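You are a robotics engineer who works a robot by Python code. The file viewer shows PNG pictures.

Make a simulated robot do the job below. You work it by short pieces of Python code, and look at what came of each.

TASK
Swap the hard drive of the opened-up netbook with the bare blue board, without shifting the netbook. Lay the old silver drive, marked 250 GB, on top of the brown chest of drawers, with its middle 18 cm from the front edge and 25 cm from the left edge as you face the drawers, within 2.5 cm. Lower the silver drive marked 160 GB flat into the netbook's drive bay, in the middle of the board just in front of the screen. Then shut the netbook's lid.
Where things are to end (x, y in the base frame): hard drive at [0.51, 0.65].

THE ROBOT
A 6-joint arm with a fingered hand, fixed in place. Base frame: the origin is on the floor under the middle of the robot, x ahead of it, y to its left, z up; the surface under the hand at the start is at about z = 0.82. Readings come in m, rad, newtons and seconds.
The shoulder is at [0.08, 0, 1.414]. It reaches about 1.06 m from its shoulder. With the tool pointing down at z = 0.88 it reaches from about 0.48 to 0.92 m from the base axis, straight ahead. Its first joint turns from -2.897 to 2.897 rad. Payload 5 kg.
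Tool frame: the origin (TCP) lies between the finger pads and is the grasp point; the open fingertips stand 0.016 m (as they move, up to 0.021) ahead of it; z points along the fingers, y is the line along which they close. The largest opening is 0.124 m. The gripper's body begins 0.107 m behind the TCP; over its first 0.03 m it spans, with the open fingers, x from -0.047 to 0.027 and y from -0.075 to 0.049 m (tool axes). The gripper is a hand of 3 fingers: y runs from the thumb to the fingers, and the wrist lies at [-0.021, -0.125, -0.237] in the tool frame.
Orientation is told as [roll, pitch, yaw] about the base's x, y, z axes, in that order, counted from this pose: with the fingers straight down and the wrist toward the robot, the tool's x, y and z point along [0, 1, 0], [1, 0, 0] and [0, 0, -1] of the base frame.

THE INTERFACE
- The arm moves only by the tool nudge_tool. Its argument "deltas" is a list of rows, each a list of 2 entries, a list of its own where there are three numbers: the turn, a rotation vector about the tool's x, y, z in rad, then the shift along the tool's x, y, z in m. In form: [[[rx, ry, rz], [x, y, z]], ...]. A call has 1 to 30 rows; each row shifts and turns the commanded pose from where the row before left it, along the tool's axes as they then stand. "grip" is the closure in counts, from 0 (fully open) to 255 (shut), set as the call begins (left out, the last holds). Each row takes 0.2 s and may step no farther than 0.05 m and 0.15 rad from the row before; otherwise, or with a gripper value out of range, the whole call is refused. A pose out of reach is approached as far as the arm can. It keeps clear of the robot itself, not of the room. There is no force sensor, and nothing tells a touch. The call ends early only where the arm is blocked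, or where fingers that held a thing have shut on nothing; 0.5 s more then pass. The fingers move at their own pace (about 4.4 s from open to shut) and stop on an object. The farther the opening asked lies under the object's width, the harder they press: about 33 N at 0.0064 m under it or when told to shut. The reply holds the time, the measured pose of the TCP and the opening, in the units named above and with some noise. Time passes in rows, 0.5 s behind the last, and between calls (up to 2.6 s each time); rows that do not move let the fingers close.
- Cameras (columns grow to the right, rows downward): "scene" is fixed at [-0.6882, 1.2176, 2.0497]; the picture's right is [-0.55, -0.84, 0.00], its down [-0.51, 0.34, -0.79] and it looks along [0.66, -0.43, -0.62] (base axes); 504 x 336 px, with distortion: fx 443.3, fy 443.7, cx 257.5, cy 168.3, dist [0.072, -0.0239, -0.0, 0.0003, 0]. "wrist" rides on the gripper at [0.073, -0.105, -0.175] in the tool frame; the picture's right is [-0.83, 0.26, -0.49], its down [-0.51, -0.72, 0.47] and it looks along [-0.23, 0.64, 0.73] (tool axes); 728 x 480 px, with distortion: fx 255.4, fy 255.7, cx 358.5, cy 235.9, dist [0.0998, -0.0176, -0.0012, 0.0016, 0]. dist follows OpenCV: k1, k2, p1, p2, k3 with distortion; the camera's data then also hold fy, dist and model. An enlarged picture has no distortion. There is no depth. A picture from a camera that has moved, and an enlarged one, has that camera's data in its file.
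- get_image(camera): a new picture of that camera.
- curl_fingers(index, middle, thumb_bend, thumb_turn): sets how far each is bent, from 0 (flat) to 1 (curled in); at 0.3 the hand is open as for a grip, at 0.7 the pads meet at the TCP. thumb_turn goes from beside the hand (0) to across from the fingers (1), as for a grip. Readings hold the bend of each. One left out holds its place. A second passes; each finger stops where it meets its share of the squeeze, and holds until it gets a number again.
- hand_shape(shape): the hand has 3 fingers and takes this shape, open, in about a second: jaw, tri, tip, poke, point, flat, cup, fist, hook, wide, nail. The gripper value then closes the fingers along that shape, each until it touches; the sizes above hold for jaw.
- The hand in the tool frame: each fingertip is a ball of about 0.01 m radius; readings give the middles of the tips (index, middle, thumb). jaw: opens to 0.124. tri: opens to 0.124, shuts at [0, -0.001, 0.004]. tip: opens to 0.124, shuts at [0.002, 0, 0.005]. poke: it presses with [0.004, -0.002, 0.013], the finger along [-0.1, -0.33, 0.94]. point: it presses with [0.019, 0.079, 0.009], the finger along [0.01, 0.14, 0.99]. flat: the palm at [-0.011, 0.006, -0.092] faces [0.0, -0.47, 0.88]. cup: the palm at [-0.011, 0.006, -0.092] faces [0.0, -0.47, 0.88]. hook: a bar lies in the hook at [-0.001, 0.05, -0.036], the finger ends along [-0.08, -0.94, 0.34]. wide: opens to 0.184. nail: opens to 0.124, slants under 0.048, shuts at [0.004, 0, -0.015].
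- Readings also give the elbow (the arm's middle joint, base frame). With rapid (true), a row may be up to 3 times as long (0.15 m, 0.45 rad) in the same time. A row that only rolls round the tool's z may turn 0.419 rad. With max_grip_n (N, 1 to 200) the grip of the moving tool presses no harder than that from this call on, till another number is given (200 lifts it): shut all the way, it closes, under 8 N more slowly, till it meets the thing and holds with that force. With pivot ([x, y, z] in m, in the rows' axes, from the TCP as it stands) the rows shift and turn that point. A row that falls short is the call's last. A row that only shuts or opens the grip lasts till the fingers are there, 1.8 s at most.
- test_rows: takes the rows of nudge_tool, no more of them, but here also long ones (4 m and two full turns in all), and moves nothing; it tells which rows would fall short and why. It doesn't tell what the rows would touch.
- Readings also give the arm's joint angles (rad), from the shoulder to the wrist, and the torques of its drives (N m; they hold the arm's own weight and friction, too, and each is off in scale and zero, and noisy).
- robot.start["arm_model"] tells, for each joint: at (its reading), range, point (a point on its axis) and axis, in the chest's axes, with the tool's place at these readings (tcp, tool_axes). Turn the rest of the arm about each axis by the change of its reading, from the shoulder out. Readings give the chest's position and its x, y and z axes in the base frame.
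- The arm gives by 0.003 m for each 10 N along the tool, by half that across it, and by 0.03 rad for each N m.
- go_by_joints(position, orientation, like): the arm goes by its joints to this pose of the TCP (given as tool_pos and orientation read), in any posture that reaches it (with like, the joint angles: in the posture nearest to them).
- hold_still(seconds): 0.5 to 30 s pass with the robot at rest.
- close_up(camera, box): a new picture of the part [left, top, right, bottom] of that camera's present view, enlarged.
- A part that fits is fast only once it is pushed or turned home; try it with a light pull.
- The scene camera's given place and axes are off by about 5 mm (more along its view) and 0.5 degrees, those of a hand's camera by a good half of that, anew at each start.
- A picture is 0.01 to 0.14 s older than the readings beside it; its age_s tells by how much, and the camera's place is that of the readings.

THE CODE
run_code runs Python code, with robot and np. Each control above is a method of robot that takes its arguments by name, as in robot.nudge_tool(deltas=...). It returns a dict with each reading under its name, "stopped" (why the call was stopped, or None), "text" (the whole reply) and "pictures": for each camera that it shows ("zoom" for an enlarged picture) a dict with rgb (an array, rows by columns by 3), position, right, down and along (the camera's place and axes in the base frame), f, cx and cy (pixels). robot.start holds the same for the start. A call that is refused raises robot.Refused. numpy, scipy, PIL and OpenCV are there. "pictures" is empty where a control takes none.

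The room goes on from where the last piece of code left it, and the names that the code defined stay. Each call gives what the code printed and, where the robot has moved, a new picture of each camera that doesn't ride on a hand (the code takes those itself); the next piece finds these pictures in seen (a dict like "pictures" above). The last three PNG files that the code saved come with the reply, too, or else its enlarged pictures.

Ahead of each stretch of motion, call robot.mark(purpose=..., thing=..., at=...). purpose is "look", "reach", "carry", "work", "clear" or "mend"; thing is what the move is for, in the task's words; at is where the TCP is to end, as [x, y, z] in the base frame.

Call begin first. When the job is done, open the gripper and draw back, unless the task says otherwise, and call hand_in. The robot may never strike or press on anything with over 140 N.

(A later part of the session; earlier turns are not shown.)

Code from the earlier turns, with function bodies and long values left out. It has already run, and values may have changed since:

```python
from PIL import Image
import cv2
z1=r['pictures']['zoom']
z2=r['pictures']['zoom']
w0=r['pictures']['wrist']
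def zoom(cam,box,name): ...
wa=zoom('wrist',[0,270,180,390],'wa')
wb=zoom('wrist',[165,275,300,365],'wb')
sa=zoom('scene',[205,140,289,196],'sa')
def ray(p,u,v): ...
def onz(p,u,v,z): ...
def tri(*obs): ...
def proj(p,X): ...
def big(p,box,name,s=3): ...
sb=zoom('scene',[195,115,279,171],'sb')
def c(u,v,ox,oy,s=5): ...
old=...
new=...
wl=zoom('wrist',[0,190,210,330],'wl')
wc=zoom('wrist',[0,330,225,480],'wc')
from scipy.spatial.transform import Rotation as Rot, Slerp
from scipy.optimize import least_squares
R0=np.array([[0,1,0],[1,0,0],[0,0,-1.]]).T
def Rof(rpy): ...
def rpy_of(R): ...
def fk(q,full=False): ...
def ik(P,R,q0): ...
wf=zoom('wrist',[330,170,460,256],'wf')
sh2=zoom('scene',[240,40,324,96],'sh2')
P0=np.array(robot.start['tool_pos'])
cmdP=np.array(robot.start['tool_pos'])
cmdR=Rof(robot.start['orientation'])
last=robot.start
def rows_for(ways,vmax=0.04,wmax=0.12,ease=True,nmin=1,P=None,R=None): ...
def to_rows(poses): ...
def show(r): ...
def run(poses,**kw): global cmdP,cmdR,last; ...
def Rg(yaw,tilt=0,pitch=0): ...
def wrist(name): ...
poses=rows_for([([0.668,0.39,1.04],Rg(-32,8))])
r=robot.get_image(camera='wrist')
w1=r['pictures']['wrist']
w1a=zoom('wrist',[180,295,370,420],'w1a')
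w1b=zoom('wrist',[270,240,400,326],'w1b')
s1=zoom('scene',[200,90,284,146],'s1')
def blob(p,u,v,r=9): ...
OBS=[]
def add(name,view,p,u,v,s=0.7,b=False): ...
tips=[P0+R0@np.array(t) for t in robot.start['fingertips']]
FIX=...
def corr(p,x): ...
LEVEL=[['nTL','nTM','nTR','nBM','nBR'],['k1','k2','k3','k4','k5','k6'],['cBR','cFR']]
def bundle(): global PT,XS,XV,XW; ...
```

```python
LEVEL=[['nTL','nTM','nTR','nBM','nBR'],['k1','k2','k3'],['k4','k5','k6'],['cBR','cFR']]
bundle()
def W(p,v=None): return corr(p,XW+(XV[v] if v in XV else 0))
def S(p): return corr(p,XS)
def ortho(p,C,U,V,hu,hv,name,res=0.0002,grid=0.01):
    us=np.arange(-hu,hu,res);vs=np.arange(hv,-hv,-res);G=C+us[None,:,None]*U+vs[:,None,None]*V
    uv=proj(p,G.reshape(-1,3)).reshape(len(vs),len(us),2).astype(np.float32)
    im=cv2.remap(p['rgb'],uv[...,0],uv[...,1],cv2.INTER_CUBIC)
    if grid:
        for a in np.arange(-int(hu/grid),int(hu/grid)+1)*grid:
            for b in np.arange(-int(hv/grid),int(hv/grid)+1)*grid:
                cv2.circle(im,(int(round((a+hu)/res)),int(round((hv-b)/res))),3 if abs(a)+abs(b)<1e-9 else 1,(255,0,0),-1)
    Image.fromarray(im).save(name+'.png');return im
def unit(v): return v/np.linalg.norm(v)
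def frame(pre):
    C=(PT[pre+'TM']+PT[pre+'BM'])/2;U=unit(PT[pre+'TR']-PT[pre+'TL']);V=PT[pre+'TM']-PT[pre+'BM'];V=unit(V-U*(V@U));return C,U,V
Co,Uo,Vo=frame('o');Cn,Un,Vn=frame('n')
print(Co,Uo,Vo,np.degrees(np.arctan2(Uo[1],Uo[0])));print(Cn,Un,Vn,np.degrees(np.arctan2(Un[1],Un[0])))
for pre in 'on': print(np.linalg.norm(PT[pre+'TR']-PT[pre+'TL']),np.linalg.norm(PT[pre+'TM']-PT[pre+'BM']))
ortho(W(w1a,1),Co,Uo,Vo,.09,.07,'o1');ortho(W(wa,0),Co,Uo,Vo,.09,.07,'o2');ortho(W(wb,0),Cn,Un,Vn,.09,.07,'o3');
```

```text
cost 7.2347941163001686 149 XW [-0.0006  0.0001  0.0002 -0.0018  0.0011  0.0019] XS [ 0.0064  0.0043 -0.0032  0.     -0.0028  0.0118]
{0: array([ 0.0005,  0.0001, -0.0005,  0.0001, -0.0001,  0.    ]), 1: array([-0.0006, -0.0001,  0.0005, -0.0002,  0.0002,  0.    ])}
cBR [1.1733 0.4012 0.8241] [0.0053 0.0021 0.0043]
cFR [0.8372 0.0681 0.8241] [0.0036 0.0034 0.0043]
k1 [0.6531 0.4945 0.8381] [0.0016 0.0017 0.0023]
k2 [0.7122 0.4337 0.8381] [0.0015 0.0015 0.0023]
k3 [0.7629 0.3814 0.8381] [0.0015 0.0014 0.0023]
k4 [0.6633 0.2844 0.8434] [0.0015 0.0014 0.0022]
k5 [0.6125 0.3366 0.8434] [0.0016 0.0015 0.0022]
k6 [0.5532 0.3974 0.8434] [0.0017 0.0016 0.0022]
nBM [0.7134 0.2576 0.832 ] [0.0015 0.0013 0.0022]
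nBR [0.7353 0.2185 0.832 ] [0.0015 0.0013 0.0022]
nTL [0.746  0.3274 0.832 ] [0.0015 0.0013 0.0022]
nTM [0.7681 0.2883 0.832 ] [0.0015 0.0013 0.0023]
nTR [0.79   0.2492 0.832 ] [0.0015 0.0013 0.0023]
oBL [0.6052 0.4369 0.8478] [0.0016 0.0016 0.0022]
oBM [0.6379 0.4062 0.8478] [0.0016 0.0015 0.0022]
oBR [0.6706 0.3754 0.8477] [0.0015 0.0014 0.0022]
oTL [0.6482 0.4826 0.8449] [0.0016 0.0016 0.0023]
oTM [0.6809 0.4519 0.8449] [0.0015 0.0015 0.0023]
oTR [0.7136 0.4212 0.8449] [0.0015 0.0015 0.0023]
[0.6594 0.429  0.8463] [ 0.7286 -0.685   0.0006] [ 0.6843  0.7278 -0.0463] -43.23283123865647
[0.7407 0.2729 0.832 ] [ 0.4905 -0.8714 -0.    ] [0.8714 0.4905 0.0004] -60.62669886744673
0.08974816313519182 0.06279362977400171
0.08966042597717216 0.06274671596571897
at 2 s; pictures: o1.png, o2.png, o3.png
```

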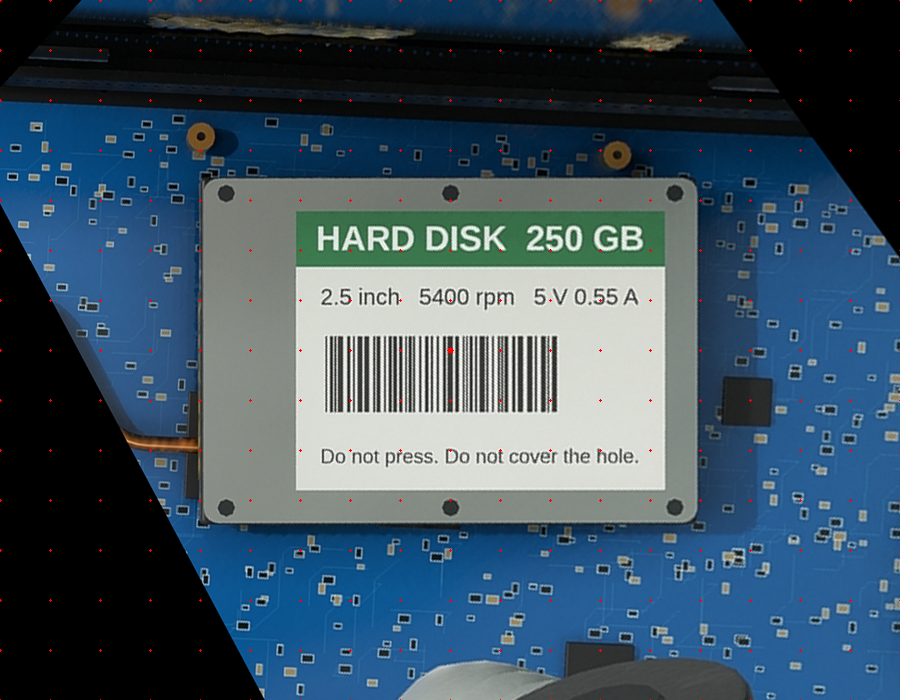

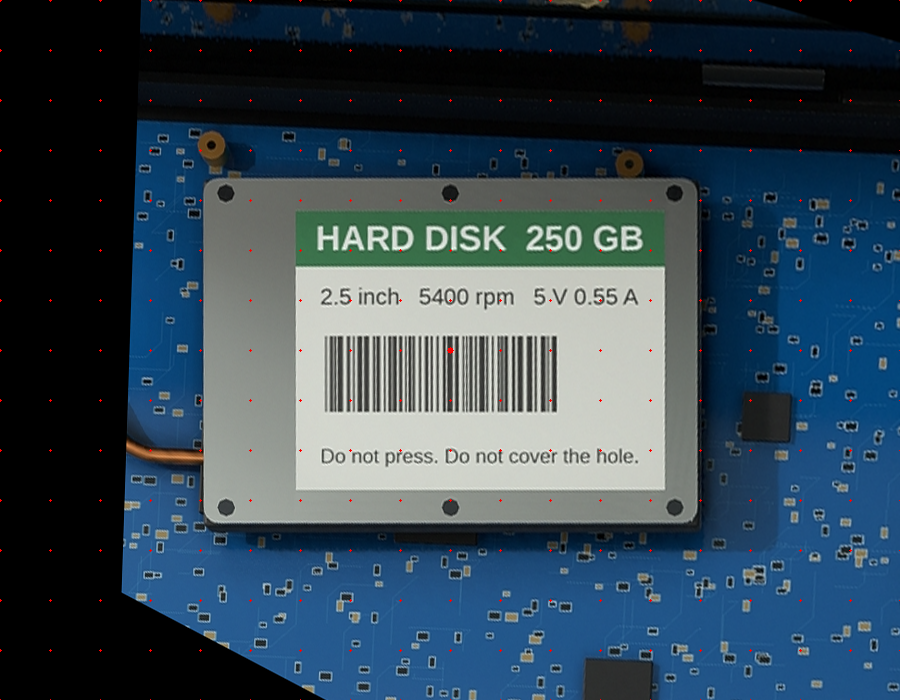

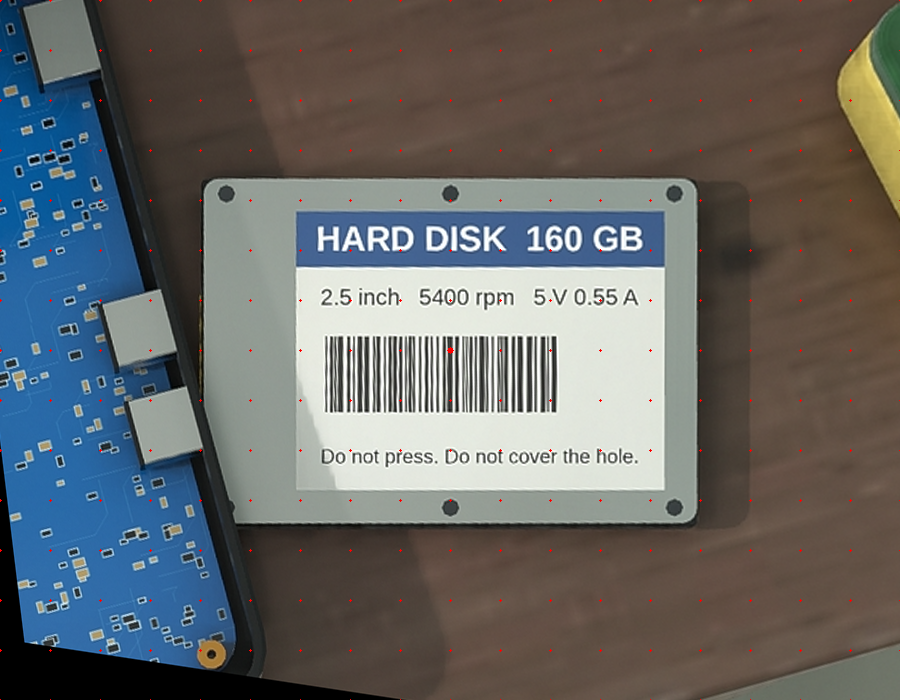

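```python
w1c=zoom('wrist',[240,190,376,280],'w1c')
w1d=zoom('wrist',[0,330,228,480],'w1d')
sd=zoom('scene',[195,160,279,216],'sd')
im=(np.clip((sd['rgb']/255.)**0.6,0,1)*255).astype(np.uint8)
Image.fromarray(im).crop((90,100,400,250)).resize((1240,600),Image.LANCZOS).save('sd.png')
```

```text
w1c (479, 728, 3) {'position': array([0.6026, 0.484 , 1.2263]), 'right': array([-0.2446, -0.8942,  0.375 ]), 'down': array([-0.8444,  0.0064, -0.5356]), 'along': array([ 0.4765, -0.4477, -0.7567]), 'f': np.float64(1365.6), 'cx': np.float64(628.2), 'cy': np.float64(243.9), 'age_s': np.float64(0.087)}
w1d (479, 728, 3) {'position': array([0.6026, 0.484 , 1.2263]), 'right': array([-0.2446, -0.8942,  0.375 ]), 'down': array([-0.8444,  0.0064, -0.5356]), 'along': array([ 0.4765, -0.4477, -0.7567]), 'f': np.float64(865.3), 'cx': np.float64(1115.5), 'cy': np.float64(-287.5), 'age_s': np.float64(0.087)}
sd (332, 504, 3) {'position': array([-0.6882,  1.2176,  2.0497]), 'right': array([-0.5494, -0.8355,  0.    ]), 'down': array([-0.5141,  0.338 , -0.7883]), 'along': array([ 0.6587, -0.4331, -0.6152]), 'f': np.float64(2630.5), 'cx': np.float64(373.5), 'cy': np.float64(49.2), 'age_s': np.float64(0.07)}
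at 2 s; pictures: w1c.png, w1d.png, sd.png
```

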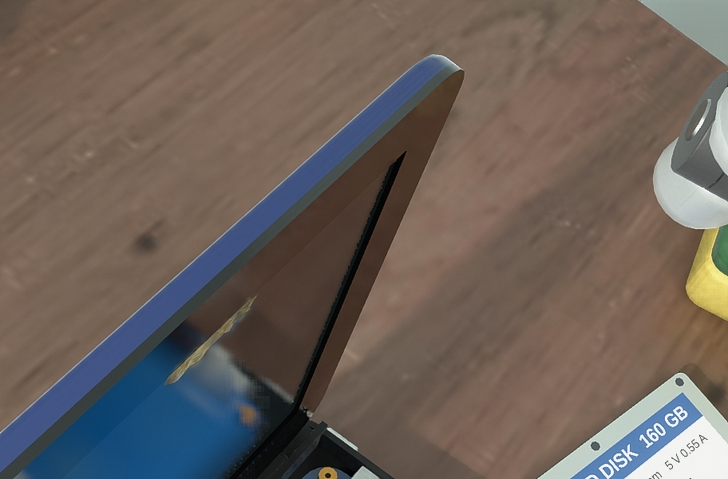

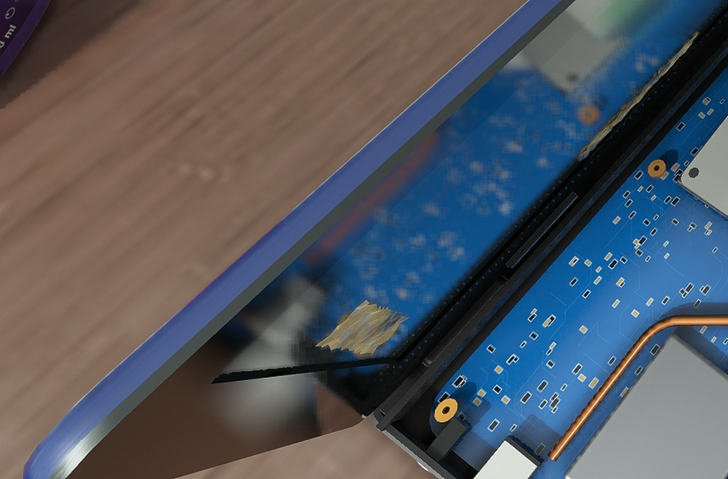

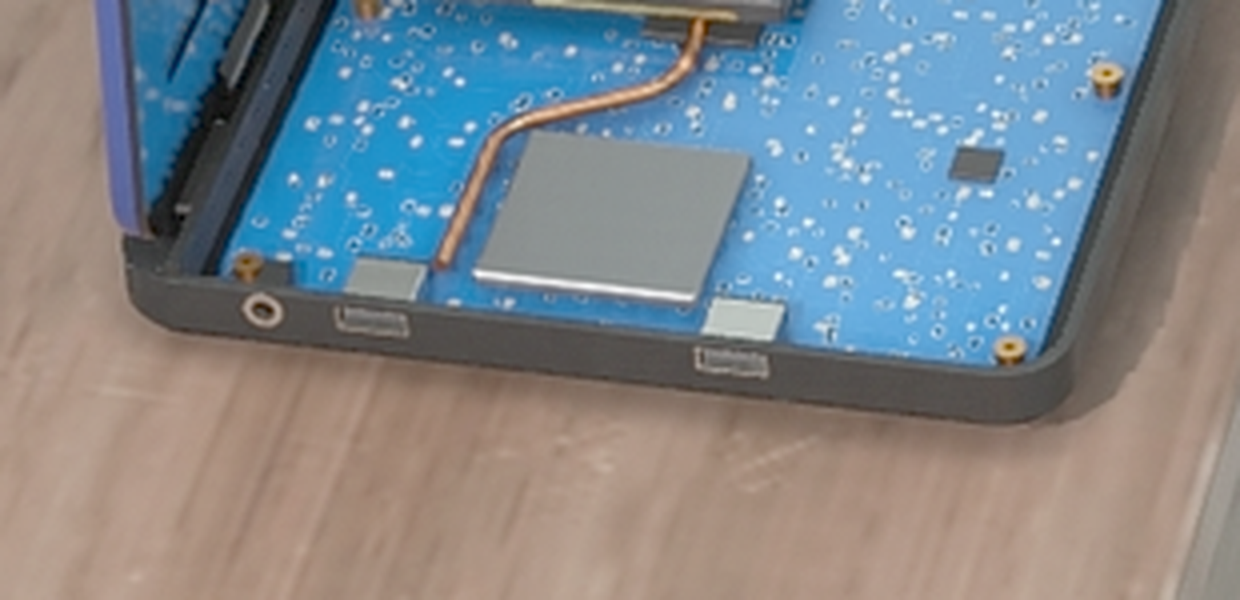

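```python
Ub=PT['k3']-PT['k1']+PT['k4']-PT['k6'];Ub[2]=0;Ub=unit(Ub);Zv=np.array([0,0,1.]);Wb=np.cross(Zv,Ub);Ob=np.r_[Co[:2],0]
Bb=np.c_[Ub,Wb,Zv]
def nb(X): return (np.array(X)-Ob)@Bb
def bn(x): return Ob+np.array(x)@Bb.T
print(np.degrees(np.arctan2(Ub[1],Ub[0])))
for k in PT: print(k,nb(PT[k]))
def line_wz(*obs):
    A=[];b=[]
    for p,u,v in obs:
        o,d=ray(p,u,v);o=nb(o)[1:];d=unit((d@Bb)[1:]);n=np.array([-d[1],d[0]]);A.append(n);b.append(n@o)
    x=np.linalg.lstsq(np.array(A),np.array(b),rcond=None)[0];return x,np.array(A)@x-b
print('lid top blue/grey border',line_wz((W(wl,0),300,106),(W(wl,0),10,130),(W(w1c,1),200,289),(W(w1d,1),300,233),(S(sb),160,140)))
print('lid top back',line_wz((W(wl,0),300,95),(W(wl,0),10,116),(W(w1c,1),200,254),(W(w1d,1),300,198),(S(sb),154,140)))
print('lid bottom right',nb(tri((W(wl,0),585,270),(W(w1c,1),309,411))[0]))
print('lid bottom left',nb(tri((W(w1d,1),365,417),(S(sd),*c(150,232,90,100,4)))[0]))
print('hinge R',nb(tri((W(wl,0),472,290),(W(w1b,1),68,260))[0]))
print('k0',nb(tri((W(w1d,1),446,410),(S(sd),*c(247,262,90,100,4)))[0]))
print('pipe end',nb(tri((W(w1d,1),553,457),(S(sd),*c(443,263,90,100,4)))[0]))
print('chip corner',nb(tri((W(w1a,1),488,89),(W(wa,0),559,180))[0]))
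print('left side',[nb(onz(S(sd),*c(*q,90,100,4),0.843)) for q in [(130,265),(500,312),(1000,370),(1072,340)]])
print('right side',[nb(onz(W(wb,0),*q,0.843)) for q in [(105,10),(150,215),(197,440)]],nb(onz(W(wc,0),300,255,0.845)))
print('sponge',[nb(onz(W(w0,0),*q,0.84)) for q in [(274,291),(291,315),(316,265),(331,289)]])
print('table',[nb(onz(S(z2),*q,0.824)) for q in [(224,38),(391,57),(83,269),(316,308)]])
print('scale',[nb(onz(S(z2),*q,0.835)) for q in [(139,195),(238,209),(214,268),(108,250)]])
print('ram',[nb(onz(S(z2),*q,0.825)) for q in [(313,201),(302,233),(291,268)]])
print('bottle',nb(onz(S(z2),195,160,0.825)),'tape',nb(onz(S(z2),218,95,0.825)),'target',nb([.51,.65,.824]))
```

```text
-45.80350281978853
cBR [0.3782 0.349  0.8241]
cFR [ 0.3827 -0.1242  0.8241]
k1 [-0.0513  0.0411  0.8381]
k2 [0.0334 0.0411 0.8381]
k3 [0.1063 0.041  0.8381]
k4 [ 0.1064 -0.098   0.8434]
k5 [ 0.0335 -0.0981  0.8434]
k6 [-0.0513 -0.0981  0.8434]
nBM [ 0.1606 -0.0808  0.832 ]
nBR [ 0.2038 -0.0924  0.832 ]
nTL [ 0.1333 -0.0088  0.832 ]
nTM [ 0.1767 -0.0202  0.832 ]
nTR [ 0.22   -0.0317  0.832 ]
oBL [-0.0434 -0.0334  0.8478]
oBM [ 0.0014 -0.0313  0.8478]
oBR [ 0.0462 -0.0293  0.8477]
oTL [-0.0463  0.0293  0.8449]
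oTM [-0.0014  0.0313  0.8449]
oTR [0.0434 0.0333 0.8449]
lid top blue/grey border (array([0.0598, 1.0126]), array([-0.0006, -0.0001, -0.    , -0.0006,  0.0014]))
lid top back (array([0.0646, 1.0115]), array([-0.0005, -0.0004, -0.0002, -0.0007,  0.0017]))
lid bottom right [0.1166 0.0575 0.8432]
lid bottom left [-0.1383  0.0558  0.8495]
hinge R [0.0722 0.0547 0.8507]
k0 [-0.1291  0.0411  0.8377]
pipe end [-0.1227  0.0068  0.8386]
chip corner [ 0.0684 -0.003   0.836 ]
left side [array([-0.1405,  0.0591,  0.843 ]), array([-0.1384, -0.008 ,  0.843 ]), array([-0.1342, -0.0973,  0.843 ]), array([-0.1236, -0.1078,  0.843 ])]
right side [array([0.1172, 0.0425, 0.843 ]), array([ 0.1176, -0.0266,  0.843 ]), array([ 0.1175, -0.0953,  0.843 ])] [ 0.0112 -0.1052  0.845 ]
sponge [array([ 0.2512, -0.0233,  0.84  ]), array([ 0.2688, -0.0785,  0.84  ]), array([0.3572, 0.0084, 0.84  ]), array([ 0.3713, -0.0543,  0.84  ])]
table [array([0.376 , 0.3493, 0.824 ]), array([ 0.3837, -0.1283,  0.824 ]), array([-0.5146,  0.3327,  0.824 ]), array([-0.509, -0.142,  0.824])]
scale [array([-0.2989,  0.3071,  0.835 ]), array([-0.2937,  0.0835,  0.835 ]), array([-0.4646,  0.076 ,  0.835 ]), array([-0.4653,  0.3006,  0.835 ])]
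ram [array([-0.2239, -0.0634,  0.825 ]), array([-0.3235, -0.0652,  0.825 ]), array([-0.4225, -0.069 ,  0.825 ])]
bottle [-0.1494  0.2364  0.825 ] tape [0.1075 0.2717 0.825 ] target [-0.2626  0.0469  0.824 ]
at 2 s; pictures: none, as the robot has not moved
```

```python
print('pipe',[nb(onz(W(w1d,1),*q,0.8395)) for q in [(725,321),(670,321),(650,333),(553,457)]],[nb(onz(W(w1a,1),*q,0.84)) for q in [(308,431),(290,459),(272,477)]])
print('cam in s1',proj(S(s1),W(w1,1)['position']),'cube centre 178,59; mm/px',np.linalg.norm(w1['position']-s1['position'])/s1['f']*1000)
print('cam in sh2',proj(S(sh2),W(w0,0)['position']),'cube centre',567/2.5,203/2.5)
Rold=Rg(-43.2,6.5,0)
Pold=Co+Vo*(-0.007);Pold[2]=0.885
poses=rows_for([(Pold+[-.004,-.006,.04],Rold),(Pold,Rold)],vmax=0.035)
print(robot.test_rows(deltas=to_rows(poses))['text'])
for p,r in poses: print(nb(p),nb(p+r@[0.073,-0.105,-0.175]))
```

```text
pipe [array([-0.0728, -0.0112,  0.8395]), array([-0.0816,  0.0037,  0.8395]), array([-0.087 ,  0.0065,  0.8395]), array([-0.1226,  0.0068,  0.8395])] [array([-0.0497, -0.0215,  0.84  ]), array([-0.0577, -0.0218,  0.84  ]), array([-0.0636, -0.0205,  0.84  ])]
cam in s1 [[180.2158  73.2386]] cube centre 178,59; mm/px 0.6444748189015224
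cam in sh2 [[221.0827  97.4357]] cube centre 226.8 81.2
every row is in reach
fingertips at the last pose, as now bent (base frame): [[0.713, 0.382, 0.883], [0.697, 0.364, 0.879], [0.602, 0.473, 0.884]]
[ 0.0314 -0.0205  1.0308] [-0.0817  0.0032  1.2141]
[ 0.0254 -0.0192  1.0092] [-0.0869  0.0095  1.1924]
[ 0.0167 -0.0173  0.9784] [-0.094   0.0185  1.1612]
[ 0.0081 -0.0154  0.9476] [-0.1008  0.0274  1.13  ]
[ 0.0015 -0.0125  0.9165] [-0.1058  0.0354  1.0987]
[ 0.0007 -0.0087  0.8945] [-0.1066  0.0392  1.0766]
[ 0.0003 -0.007   0.885 ] [-0.107   0.0409  1.0671]
at 2 s; pictures: scene
```

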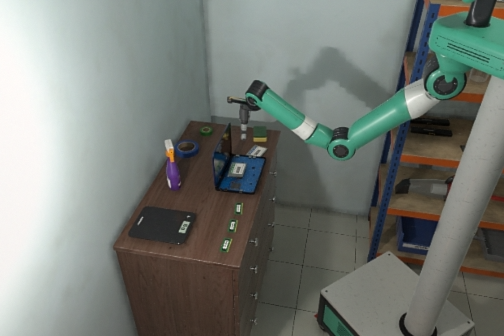

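```python
Rold=Rg(-43.2,4.0,0)
Pold=Co.copy();Pold[2]=0.878
poses=rows_for([(Pold+[-.004,-.006,.04],Rold),(Pold,Rold)],vmax=0.035)
robot.mark(purpose='reach',thing='old silver drive marked 250 GB',at=[0.659,0.429,0.853])
run(poses,grip=22,max_grip_n=15)
w2=wrist('w2')
w2a=zoom('wrist',[220,170,460,430],'w2a')
s2=zoom('scene',[190,125,286,189],'s2')
```

```text
{'stopped': None, 'time_s': 4.1, 'tool_pos': [0.6587, 0.4287, 0.8805], 'orientation': [0.068, -0.001, -0.753], 'opening': 0.1135, 'bend': [0.32, 0.33, 0.35, 0.98], 'fingertips': [[0.0081, 0.0663, 0.0062], [-0.0157, 0.0652, 0.0049], [0.0005, -0.0667, 0.0031]], 'joint angles': [-0.81, 0.712, 0.0, 0.941, -0.646, -1.578, 1.557], 'joint torques': [0.92, 29.32, -2.08, 16.42, -1.56, 0.44, -0.03]}
err [-0.0007 -0.0003  0.0025] [-0.002   0.0005  0.001 ]
w2a (479, 728, 3) {'position': array([0.6206, 0.5449, 1.0599]), 'right': array([-0.3983, -0.8067,  0.4364]), 'down': array([-0.8505,  0.1467, -0.505 ]), 'along': array([ 0.3434, -0.5724, -0.7446]), 'f': np.float64(487.8), 'cx': np.float64(397.7), 'cy': np.float64(124.6), 'age_s': np.float64(0.067)}
s2 (332, 504, 3) {'position': array([-0.6882,  1.2176,  2.0497]), 'right': array([-0.5494, -0.8355,  0.    ]), 'down': array([-0.5141,  0.338 , -0.7883]), 'along': array([ 0.6587, -0.4331, -0.6152]), 'f': np.float64(2301.7), 'cx': np.float64(352.9), 'cy': np.float64(224.4), 'age_s': np.float64(0.083)}
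at 4 s; pictures: scene, w2.png, w2a.png, s2.png
```

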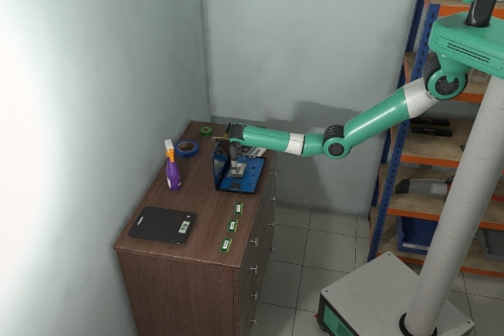

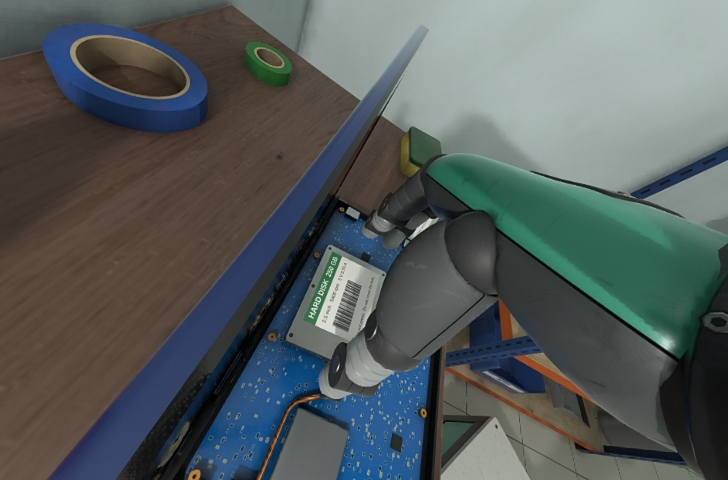

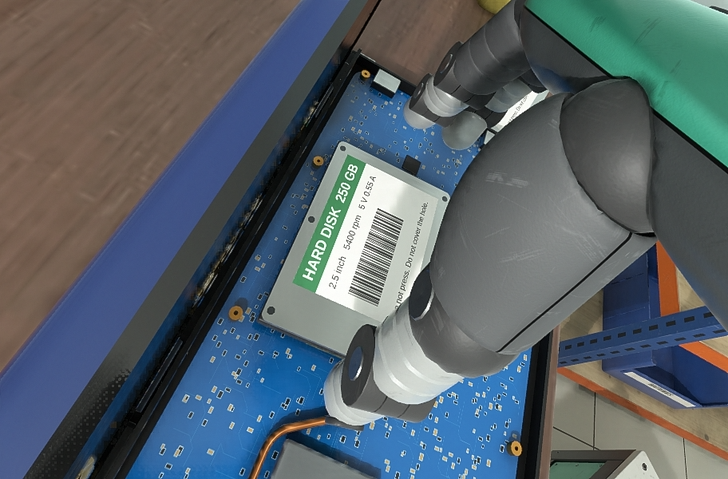

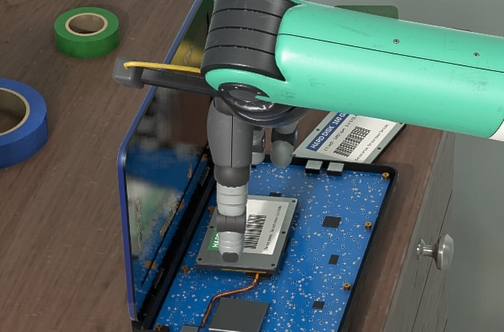

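```python
w2b=zoom('wrist',[215,195,455,355],'w2b')
w2c=zoom('wrist',[180,320,440,480],'w2c')
for n in ['oTL','oTM','oTR','oBR','k1','k2','k3']: print(n,proj(W(w2b),PT[n])[0])
for n in ['k1','k6','oTL']: print(n,proj(W(w2c),PT[n])[0])
```

```text
w2b (479, 728, 3) {'position': array([0.6206, 0.5449, 1.0599]), 'right': array([-0.3983, -0.8067,  0.4364]), 'down': array([-0.8505,  0.1467, -0.505 ]), 'along': array([ 0.3434, -0.5724, -0.7446]), 'f': np.float64(776.7), 'cx': np.float64(432.0), 'cy': np.float64(123.7), 'age_s': np.float64(0.067)}
w2c (479, 728, 3) {'position': array([0.6206, 0.5449, 1.0599]), 'right': array([-0.3983, -0.8067,  0.4364]), 'down': array([-0.8505,  0.1467, -0.505 ]), 'along': array([ 0.3434, -0.5724, -0.7446]), 'f': np.float64(741.9), 'cx': np.float64(496.0), 'cy': np.float64(-190.6), 'age_s': np.float64(0.067)}
oTL [230.1956 409.6207]
oTM [294.5997 265.8935]
oTR [344.8544 153.8882]
oBR [506.5992 234.408 ]
k1 [174.7811 413.25  ]
k2 [306.2285 173.6908]
k3 [381.5232  36.6574]
k1 [250.3058  85.9767]
k6 [674.5637 292.8924]
oTL [303.2374  82.51  ]
at 4 s; pictures: w2b.png, w2c.png
```

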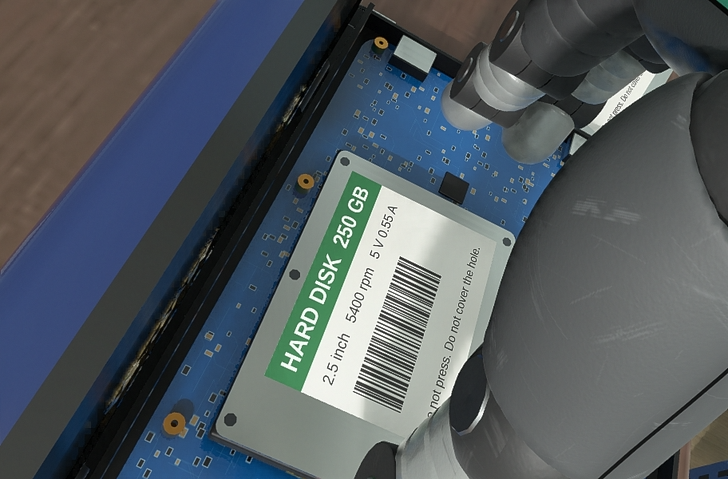

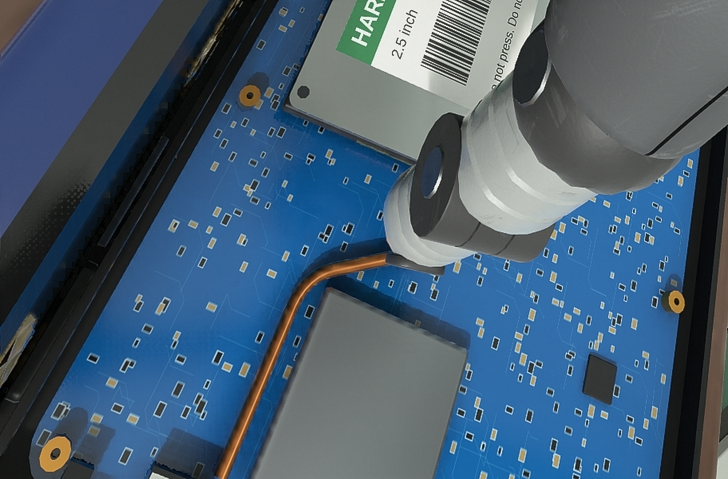

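```python
last=robot.hold_still(seconds=0.5);show(last)
w2b=zoom('wrist',[215,195,455,355],'w2b')
w2c=zoom('wrist',[180,320,440,480],'w2c')
for n in ['oTL','oTM','oTR','oBR','k1','k2','k3']: print(n,proj(W(w2b),PT[n])[0])
for n in ['k1','k6','oTL']: print(n,proj(W(w2c),PT[n])[0])
```

```text
{'stopped': None, 'time_s': 4.6, 'tool_pos': [0.6586, 0.4287, 0.8807], 'orientation': [0.07, -0.001, -0.752], 'opening': 0.1135, 'bend': [0.32, 0.33, 0.35, 0.98], 'fingertips': [[0.0081, 0.0663, 0.0062], [-0.0157, 0.0652, 0.0049], [0.0005, -0.0667, 0.0031]], 'joint angles': [-0.81, 0.71, 0.0, 0.944, -0.646, -1.578, 1.557], 'joint torques': [1.14, 29.39, -2.23, 16.3, -1.6, 0.41, -0.07]}
w2b (479, 728, 3) {'position': array([0.6202, 0.5446, 1.0603]), 'right': array([-0.3982, -0.8078,  0.4346]), 'down': array([-0.8501,  0.1469, -0.5057]), 'along': array([ 0.3447, -0.5708, -0.7453]), 'f': np.float64(776.7), 'cx': np.float64(432.0), 'cy': np.float64(123.7), 'age_s': np.float64(0.078)}
w2c (479, 728, 3) {'position': array([0.6202, 0.5446, 1.0603]), 'right': array([-0.3982, -0.8078,  0.4346]), 'down': array([-0.8501,  0.1469, -0.5057]), 'along': array([ 0.3447, -0.5708, -0.7453]), 'f': np.float64(741.9), 'cx': np.float64(496.0), 'cy': np.float64(-190.6), 'age_s': np.float64(0.078)}
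oTL [230.1329 409.3396]
oTM [294.5764 265.8854]
oTR [344.882  154.0457]
oBR [506.5761 234.429 ]
k1 [174.8489 412.9566]
k2 [306.312 173.841]
k3 [381.6702  36.9612]
k1 [250.3706  85.6965]
k6 [674.4169 292.6838]
oTL [303.1776  82.2415]
at 5 s; pictures: scene, w2b.png, w2c.png
```

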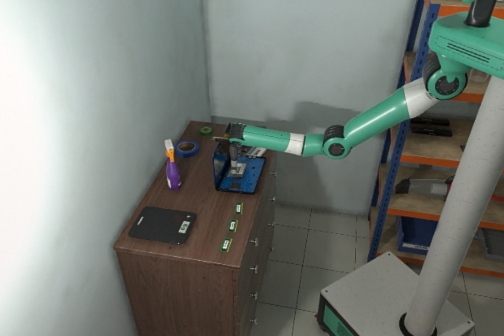

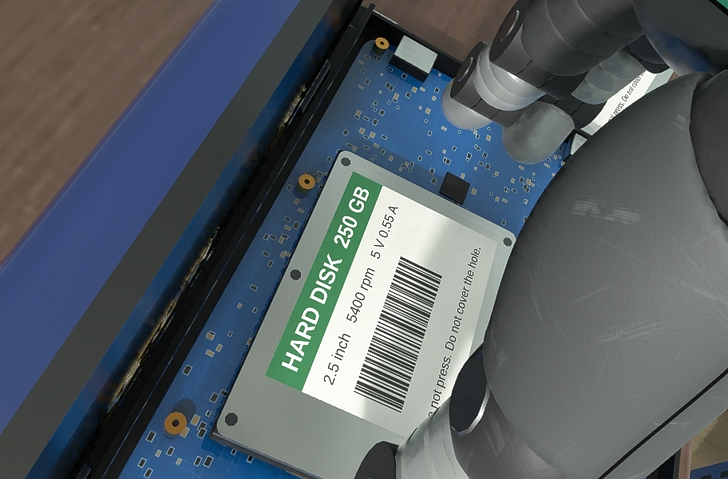

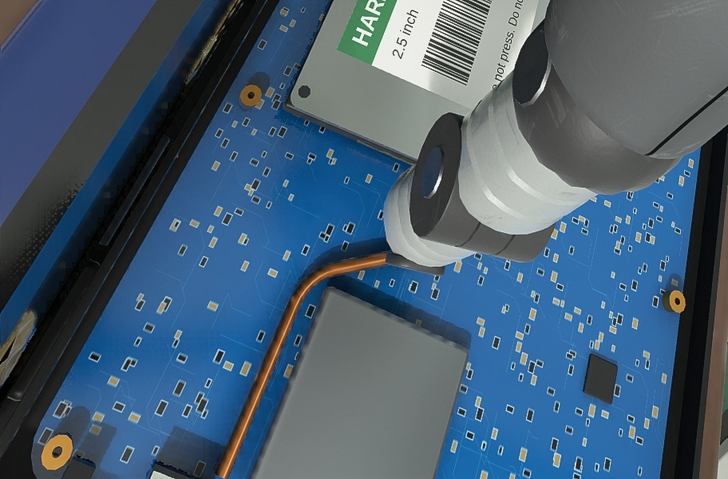

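```python
for n,a in {'oTL':(231,420),'oTM':(295.5,274.5),'oTR':(345.5,161.5),'oBR':(507.5,241)}.items(): add(n,2,w2b,*a,b=True)
add('k1',2,w2b,175,423);add('k2',2,w2b,307,181.5);add('k3',2,w2b,382,43.5);add('k6',2,w2c,677,301)
add('k0',2,w2c,57,452);add('k0',1,w1d,446,410);add('k0','s',sd,*c(247,262,90,100,4))
add('cBR',2,w2,231,5,1.5)
LEVEL[1].append('k0')
bundle()
Co,Uo,Vo=frame('o');Cn,Un,Vn=frame('n')
print(Co,Uo,Vo,np.degrees(np.arctan2(Uo[1],Uo[0])));print(Cn,Un,Vn,np.degrees(np.arctan2(Un[1],Un[0])))
for pre in 'on': print(np.linalg.norm(PT[pre+'TR']-PT[pre+'TL']),np.linalg.norm(PT[pre+'TM']-PT[pre+'BM']))
def tipsW(r=None):
    r=r or last;return np.array(r['tool_pos'])+np.array(r['fingertips'])@Rof(r['orientation']).T
print((tipsW()-Co)@np.c_[Uo,Vo,np.cross(Uo,Vo)])
print('lid top blue/grey border',line_wz((W(wl,0),300,106),(W(w1c,1),200,289),(W(w1d,1),300,233),(W(w2b,2),150,205)),nb(W(w2b,2)['position']))
print('drive bottom edge',nb(onz(W(w2b,2),210,438,0.841)),nb(onz(W(w2b,2),210,438,0.839)),nb(PT['oTL']))
print('chip corner',nb(tri((W(w1a,1),488,89),(W(wa,0),559,180),(W(w2b,2),448,171))[0]))
```

```text
cost 10.959545464093422 180 XW [-0.0016 -0.001  -0.001  -0.0018  0.0007  0.0004] XS [ 0.0048  0.0044 -0.0052  0.0003 -0.0044  0.0048]
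{0: array([ 0.0004, -0.    , -0.0007,  0.0002, -0.0001, -0.    ]), 1: array([-0.0012, -0.    ,  0.0002, -0.0002,  0.0011, -0.0001]), 2: array([ 0.0003, -0.    ,  0.0003, -0.0001, -0.0006,  0.0002])}
cBR [1.1724 0.4032 0.8237] [0.0051 0.002  0.0037]
cFR [0.836  0.0682 0.8237] [0.0034 0.0032 0.0037]
k0 [0.5967 0.5514 0.8374] [0.0013 0.0015 0.0016]
k1 [0.6512 0.4956 0.8374] [0.0012 0.0014 0.0016]
k2 [0.7105 0.4346 0.8374] [0.0011 0.0013 0.0016]
k3 [0.7614 0.3823 0.8374] [0.0011 0.0012 0.0016]
k4 [0.6616 0.2848 0.8434] [0.0012 0.0012 0.0015]
k5 [0.6106 0.3371 0.8434] [0.0012 0.0013 0.0015]
k6 [0.5511 0.3979 0.8435] [0.0013 0.0014 0.0015]
nBM [0.7119 0.2579 0.8313] [0.0011 0.0012 0.0016]
nBR [0.7339 0.2188 0.8313] [0.0011 0.0012 0.0016]
nTL [0.7446 0.328  0.8313] [0.0011 0.0012 0.0016]
nTM [0.7667 0.2889 0.8313] [0.0011 0.0011 0.0016]
nTR [0.7888 0.2497 0.8313] [0.0011 0.0011 0.0016]
oBL [0.6032 0.4377 0.8475] [0.0012 0.0014 0.0015]
oBM [0.6361 0.4069 0.8474] [0.0012 0.0013 0.0015]
oBR [0.6689 0.3761 0.8473] [0.0011 0.0012 0.0015]
oTL [0.6462 0.4837 0.8444] [0.0012 0.0014 0.0016]
oTM [0.6791 0.4529 0.8443] [0.0011 0.0013 0.0016]
oTR [0.7119 0.4221 0.8443] [0.0011 0.0012 0.0016]
[0.6576 0.4299 0.8458] [ 0.7297 -0.6838 -0.0012] [ 0.6829  0.7289 -0.0488] -43.13789449924234
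[0.7393 0.2734 0.8313] [ 0.4913 -0.871  -0.0002] [ 0.871   0.4913 -0.0001] -60.57139527187734
0.09006082375926557 0.0630216288331781
0.08991273626745092 0.06292601594259123
[[ 0.0678  0.0069  0.0298]
 [ 0.0668 -0.0168  0.0282]
 [-0.0652 -0.0011  0.0317]]
lid top blue/grey border (array([0.0589, 1.0151]), array([ 0.0001,  0.0001, -0.0004,  0.0002])) [-0.1105  0.0539  1.059 ]
drive bottom edge [-0.0539  0.0309  0.841 ] [-0.0534  0.0307  0.839 ] [-0.0484  0.0286  0.8444]
chip corner [ 0.0666 -0.0038  0.8363]
at 5 s; pictures: none, as the robot has not moved
```

```python
Bo=np.c_[Uo,Vo,np.cross(Uo,Vo)]
Rold=Rg(-43.1,4.8,-1.2)
ft=np.array(last['fingertips'])
Pg=Co+Vo*(-0.001)
h=((Pg+ft@Rold.T-Co)@Bo)[:,2];Pg=Pg+Zv*(0.0008-h.min());print(Pg,(Pg+ft@Rold.T-Co)@Bo)
off=np.array(last['tool_pos'])-cmdP
run(rows_for([(Pg-off,Rold)],vmax=0.01))
print((tipsW()-Co)@Bo)
w3b=zoom('wrist',[235,215,505,395],'w3b')
s3=zoom('scene',[195,135,279,191],'s3')
```

```text
[0.6569 0.4292 0.8522] [[ 0.0664  0.0074  0.0027]
 [ 0.0653 -0.0164  0.0008]
 [-0.0666 -0.0003  0.0018]]
{'stopped': None, 'time_s': 6.0, 'tool_pos': [0.6581, 0.4302, 0.8503], 'orientation': [0.08, -0.023, -0.752], 'opening': 0.1135, 'bend': [0.32, 0.33, 0.35, 0.98], 'fingertips': [[0.0081, 0.0663, 0.0062], [-0.0157, 0.0652, 0.0049], [0.0005, -0.0667, 0.0031]], 'joint angles': [-0.822, 0.71, 0.0, 0.855, -0.67, -1.504, 1.625], 'joint torques': [1.18, 28.84, -2.13, 16.33, -1.65, 0.17, -0.1]}
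err [0.0004 0.0007 0.0008] [-0.0042  0.001   0.0019]
[[ 0.0666  0.0092  0.001 ]
 [ 0.0655 -0.0146 -0.0008]
 [-0.0664  0.0013 -0.0001]]
w3b (479, 728, 3) {'position': array([0.6161, 0.5472, 1.0289]), 'right': array([-0.4085, -0.8052,  0.4298]), 'down': array([-0.8373,  0.1432, -0.5277]), 'along': array([ 0.3634, -0.5753, -0.7328]), 'f': np.float64(699.9), 'cx': np.float64(335.4), 'cy': np.float64(57.0), 'age_s': np.float64(0.07)}
s3 (332, 504, 3) {'position': array([-0.6882,  1.2176,  2.0497]), 'right': array([-0.5494, -0.8355,  0.    ]), 'down': array([-0.5141,  0.338 , -0.7883]), 'along': array([ 0.6587, -0.4331, -0.6152]), 'f': np.float64(2630.5), 'cx': np.float64(373.5), 'cy': np.float64(197.1), 'age_s': np.float64(0.087)}
at 6 s; pictures: scene, w3b.png, s3.png
```

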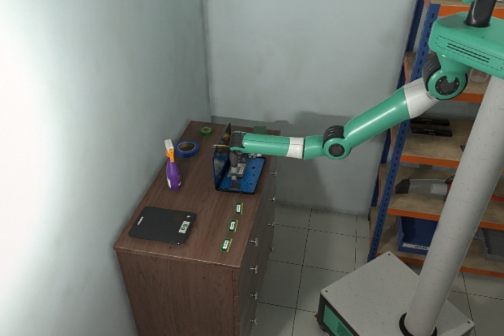

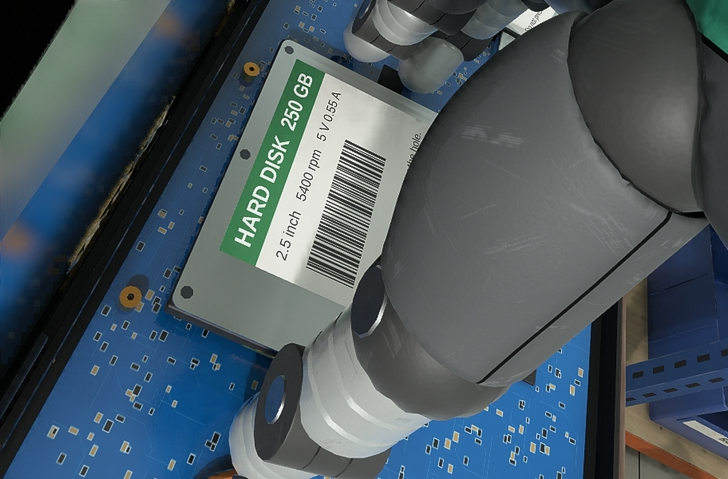

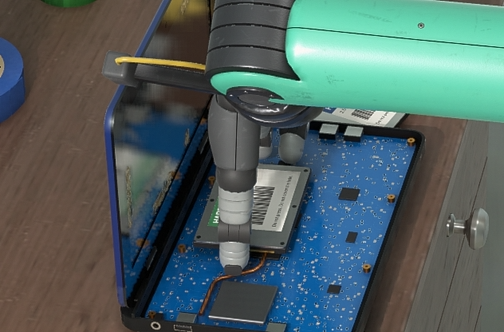

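```python
for n in ['oTL','oTM','oTR','k1','k2']: print(n,proj(W(w3b),PT[n])[0])
run([(cmdP,cmdR)],grip=90,max_grip_n=12)
print((tipsW()-Co)@Bo)
w4b=zoom('wrist',[235,215,505,395],'w4b')
s4=zoom('scene',[195,135,279,191],'s4')
```

```text
oTL [187.7935 294.7198]
oTM [245.9954 156.1769]
oTR [290.0672  51.5047]
k1 [131.5421 299.332 ]
k2 [253.0027  70.9527]
{'stopped': None, 'time_s': 7.3, 'tool_pos': [0.6583, 0.4308, 0.8509], 'orientation': [0.081, -0.023, -0.752], 'opening': 0.0908, 'bend': [0.4, 0.39, 0.42, 0.99], 'fingertips': [[0.0083, 0.0554, 0.0044], [-0.0167, 0.0579, 0.0045], [0.0007, -0.0549, 0.0033]], 'joint angles': [-0.822, 0.71, 0.0, 0.855, -0.672, -1.506, 1.627], 'joint torques': [1.54, 27.14, -2.28, 14.06, -1.54, -0.03, -0.03]}
err [0.0006 0.0013 0.0014] [-0.0035  0.0004  0.0019]
[[ 0.0554  0.0097  0.0032]
 [ 0.058  -0.0151 -0.0001]
 [-0.0549  0.002   0.0006]]
w4b (479, 728, 3) {'position': array([0.6158, 0.5483, 1.0296]), 'right': array([-0.4098, -0.8042,  0.4306]), 'down': array([-0.8371,  0.1441, -0.5277]), 'along': array([ 0.3623, -0.5766, -0.7323]), 'f': np.float64(699.9), 'cx': np.float64(335.4), 'cy': np.float64(57.0), 'age_s': np.float64(0.073)}
s4 (332, 504, 3) {'position': array([-0.6882,  1.2176,  2.0497]), 'right': array([-0.5494, -0.8355,  0.    ]), 'down': array([-0.5141,  0.338 , -0.7883]), 'along': array([ 0.6587, -0.4331, -0.6152]), 'f': np.float64(2630.5), 'cx': np.float64(373.5), 'cy': np.float64(197.1), 'age_s': np.float64(0.089)}
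at 7 s; pictures: scene, w4b.png, s4.png
```

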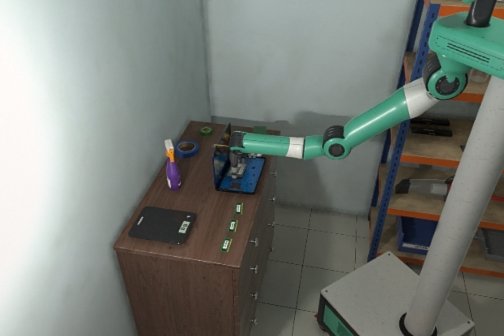

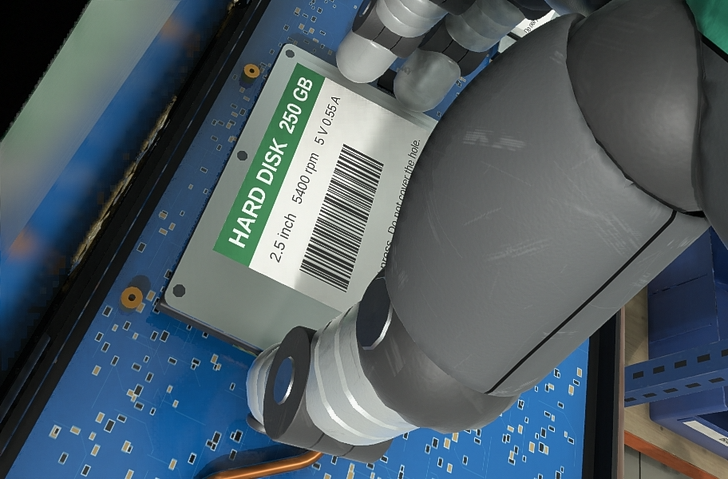

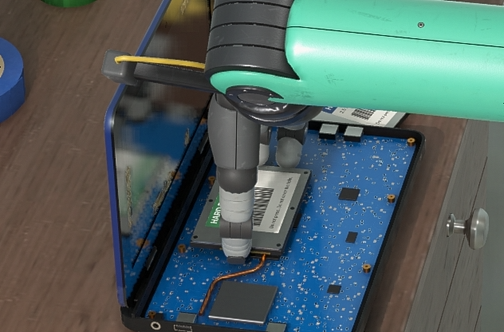

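```python
w4c=zoom('wrist',[320,195,440,275],'w4c')
w4d=zoom('wrist',[285,320,405,400],'w4d')
big(s4,(180,200,310,290),'b1',8)
for p,n in((w4c,'w4c'),(w4d,'w4d')):
    im=p['rgb'].copy()
    for X in tipsW():
        uv=proj(W(p),X)[0];d=(X-p['position'])@p['along']
        cv2.circle(im,tuple(uv.astype(int)),int(p['f']*.009/d),(255,0,0),1)
    Image.fromarray(im).save(n+'.png')
print((proj(S(s4),tipsW())-[180,200]+.5)*8)
```

```text
w4c (479, 728, 3) {'position': array([0.6158, 0.5483, 1.0296]), 'right': array([-0.4098, -0.8042,  0.4306]), 'down': array([-0.8371,  0.1441, -0.5277]), 'along': array([ 0.3623, -0.5766, -0.7323]), 'f': np.float64(1535.4), 'cx': np.float64(237.1), 'cy': np.float64(244.7), 'age_s': np.float64(0.073)}
w4d (479, 728, 3) {'position': array([0.6158, 0.5483, 1.0296]), 'right': array([-0.4098, -0.8042,  0.4306]), 'down': array([-0.8371,  0.1441, -0.5277]), 'along': array([ 0.3623, -0.5766, -0.7323]), 'f': np.float64(1572.5), 'cx': np.float64(445.5), 'cy': np.float64(-503.6), 'age_s': np.float64(0.073)}
[[ 603.7008 -356.6627]
 [ 865.6209 -327.1659]
 [ 439.3629  382.483 ]]
at 7 s; pictures: b1.png, w4c.png, w4d.png
```

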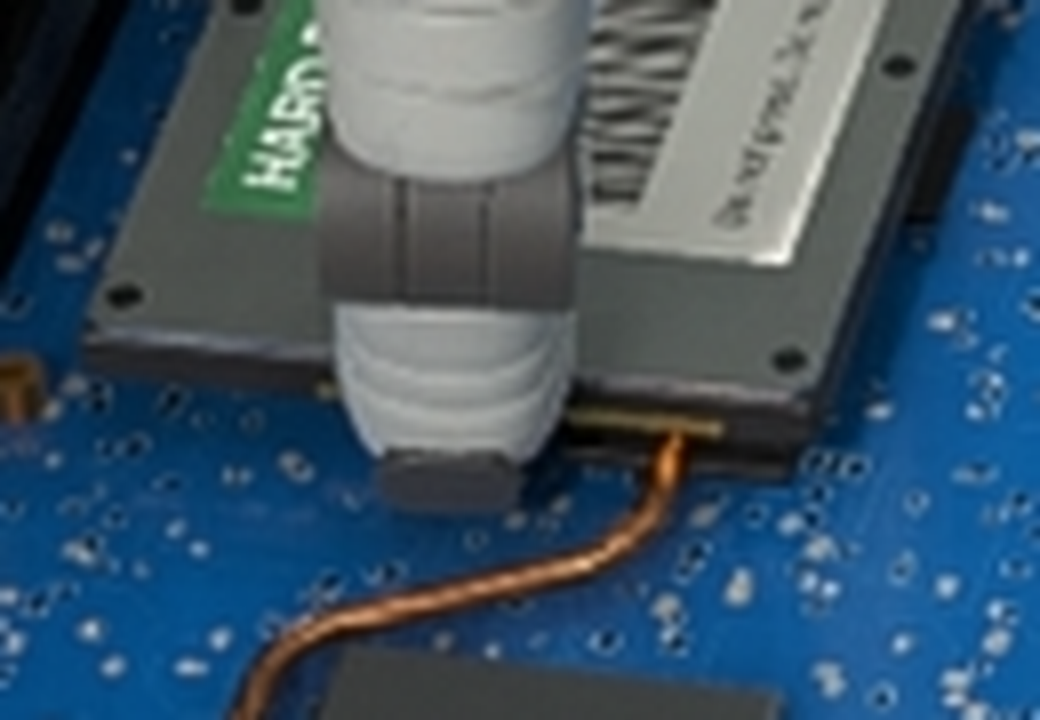

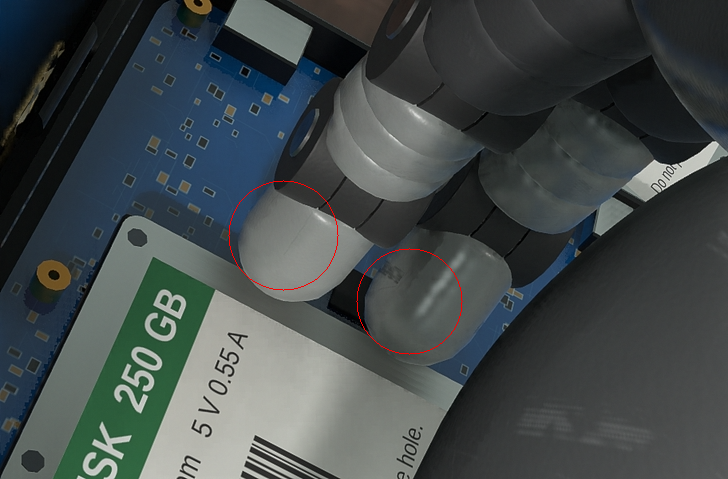

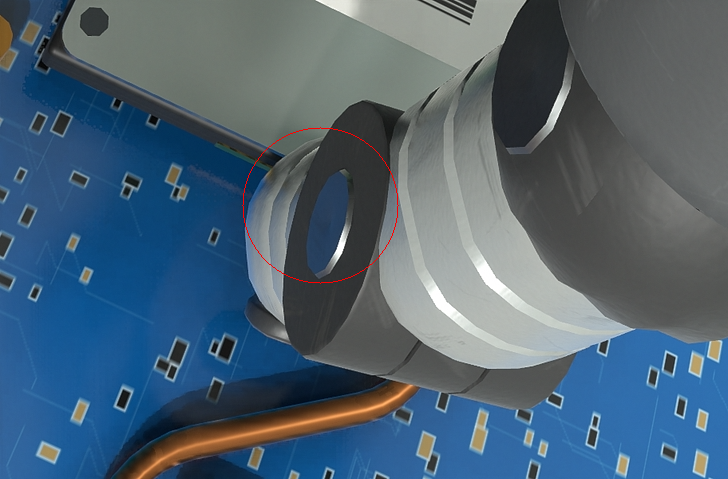

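```python
robot.mark(purpose='carry',thing='old silver drive marked 250 GB',at=[0.51,0.65,0.837])
Pgrip_old=cmdP.copy()
run(rows_for([(cmdP+Zv*0.03-Vo*0.003,cmdR)],vmax=0.01))
w5=wrist('w5')
w5b=zoom('wrist',[235,215,505,395],'w5b')
s5=zoom('scene',[195,135,279,191],'s5')
```

```text
time_s: 8.4
tool_pos: [0.6557, 0.4293, 0.8734]
orientation: [0.082, -0.022, -0.753]
opening: 0.0786
shape: jaw
bend: [0.44, 0.44, 0.45, 0.99]
fingertips: [[0.008, 0.0485, 0.0053], [-0.0165, 0.0497, 0.0053], [-0.0004, -0.0496, 0.0039]]
joint angles: [-0.822, 0.695, 0.0, 0.944, -0.668, -1.562, 1.581]
joint torques: [1.43, 29.61, -2.29, 15.42, -1.6, 0.3, -0.08]
elbow: [0.2833, 0.215, 1.1196]
joints allow a turn about the tool's z of: [0.349, -2.793]
chest position: [0.001, -0.0004, 1.4143]
chest axes: [[1.0, 0.0004, 0.0], [-0.0004, 1.0, 0.0], [0.0, 0.0, 1.0]]
stopped in row 5: the held thing left the tool; the commanded pose is now the measured one
{'stopped': 'stopped in row 5: the held thing left the tool; the commanded pose is now the measured one', 'time_s': 8.4, 'tool_pos': [0.6557, 0.4293, 0.8734], 'orientation': [0.082, -0.022, -0.753], 'opening': 0.0786, 'bend': [0.44, 0.44, 0.45, 0.99], 'fingertips': [[0.008, 0.0485, 0.0053], [-0.0165, 0.0497, 0.0053], [-0.0004, -0.0496, 0.0039]], 'joint angles': [-0.822, 0.695, 0.0, 0.944, -0.668, -1.562, 1.581], 'joint torques': [1.43, 29.61, -2.29, 15.42, -1.6, 0.3, -0.08]}
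err [ 0.      0.002  -0.0062] [-0.0021  0.0004  0.001 ]
w5b (479, 728, 3) {'position': array([0.6147, 0.5465, 1.0512]), 'right': array([-0.4095, -0.8049,  0.4294]), 'down': array([-0.8367,  0.1437, -0.5286]), 'along': array([ 0.3637, -0.5758, -0.7322]), 'f': np.float64(699.9), 'cx': np.float64(335.4), 'cy': np.float64(57.0), 'age_s': np.float64(0.072)}
s5 (332, 504, 3) {'position': array([-0.6882,  1.2176,  2.0497]), 'right': array([-0.5494, -0.8355,  0.    ]), 'down': array([-0.5141,  0.338 , -0.7883]), 'along': array([ 0.6587, -0.4331, -0.6152]), 'f': np.float64(2630.5), 'cx': np.float64(373.5), 'cy': np.float64(197.1), 'age_s': np.float64(0.088)}
at 8 s; pictures: scene, w5.png, w5b.png, s5.png
```

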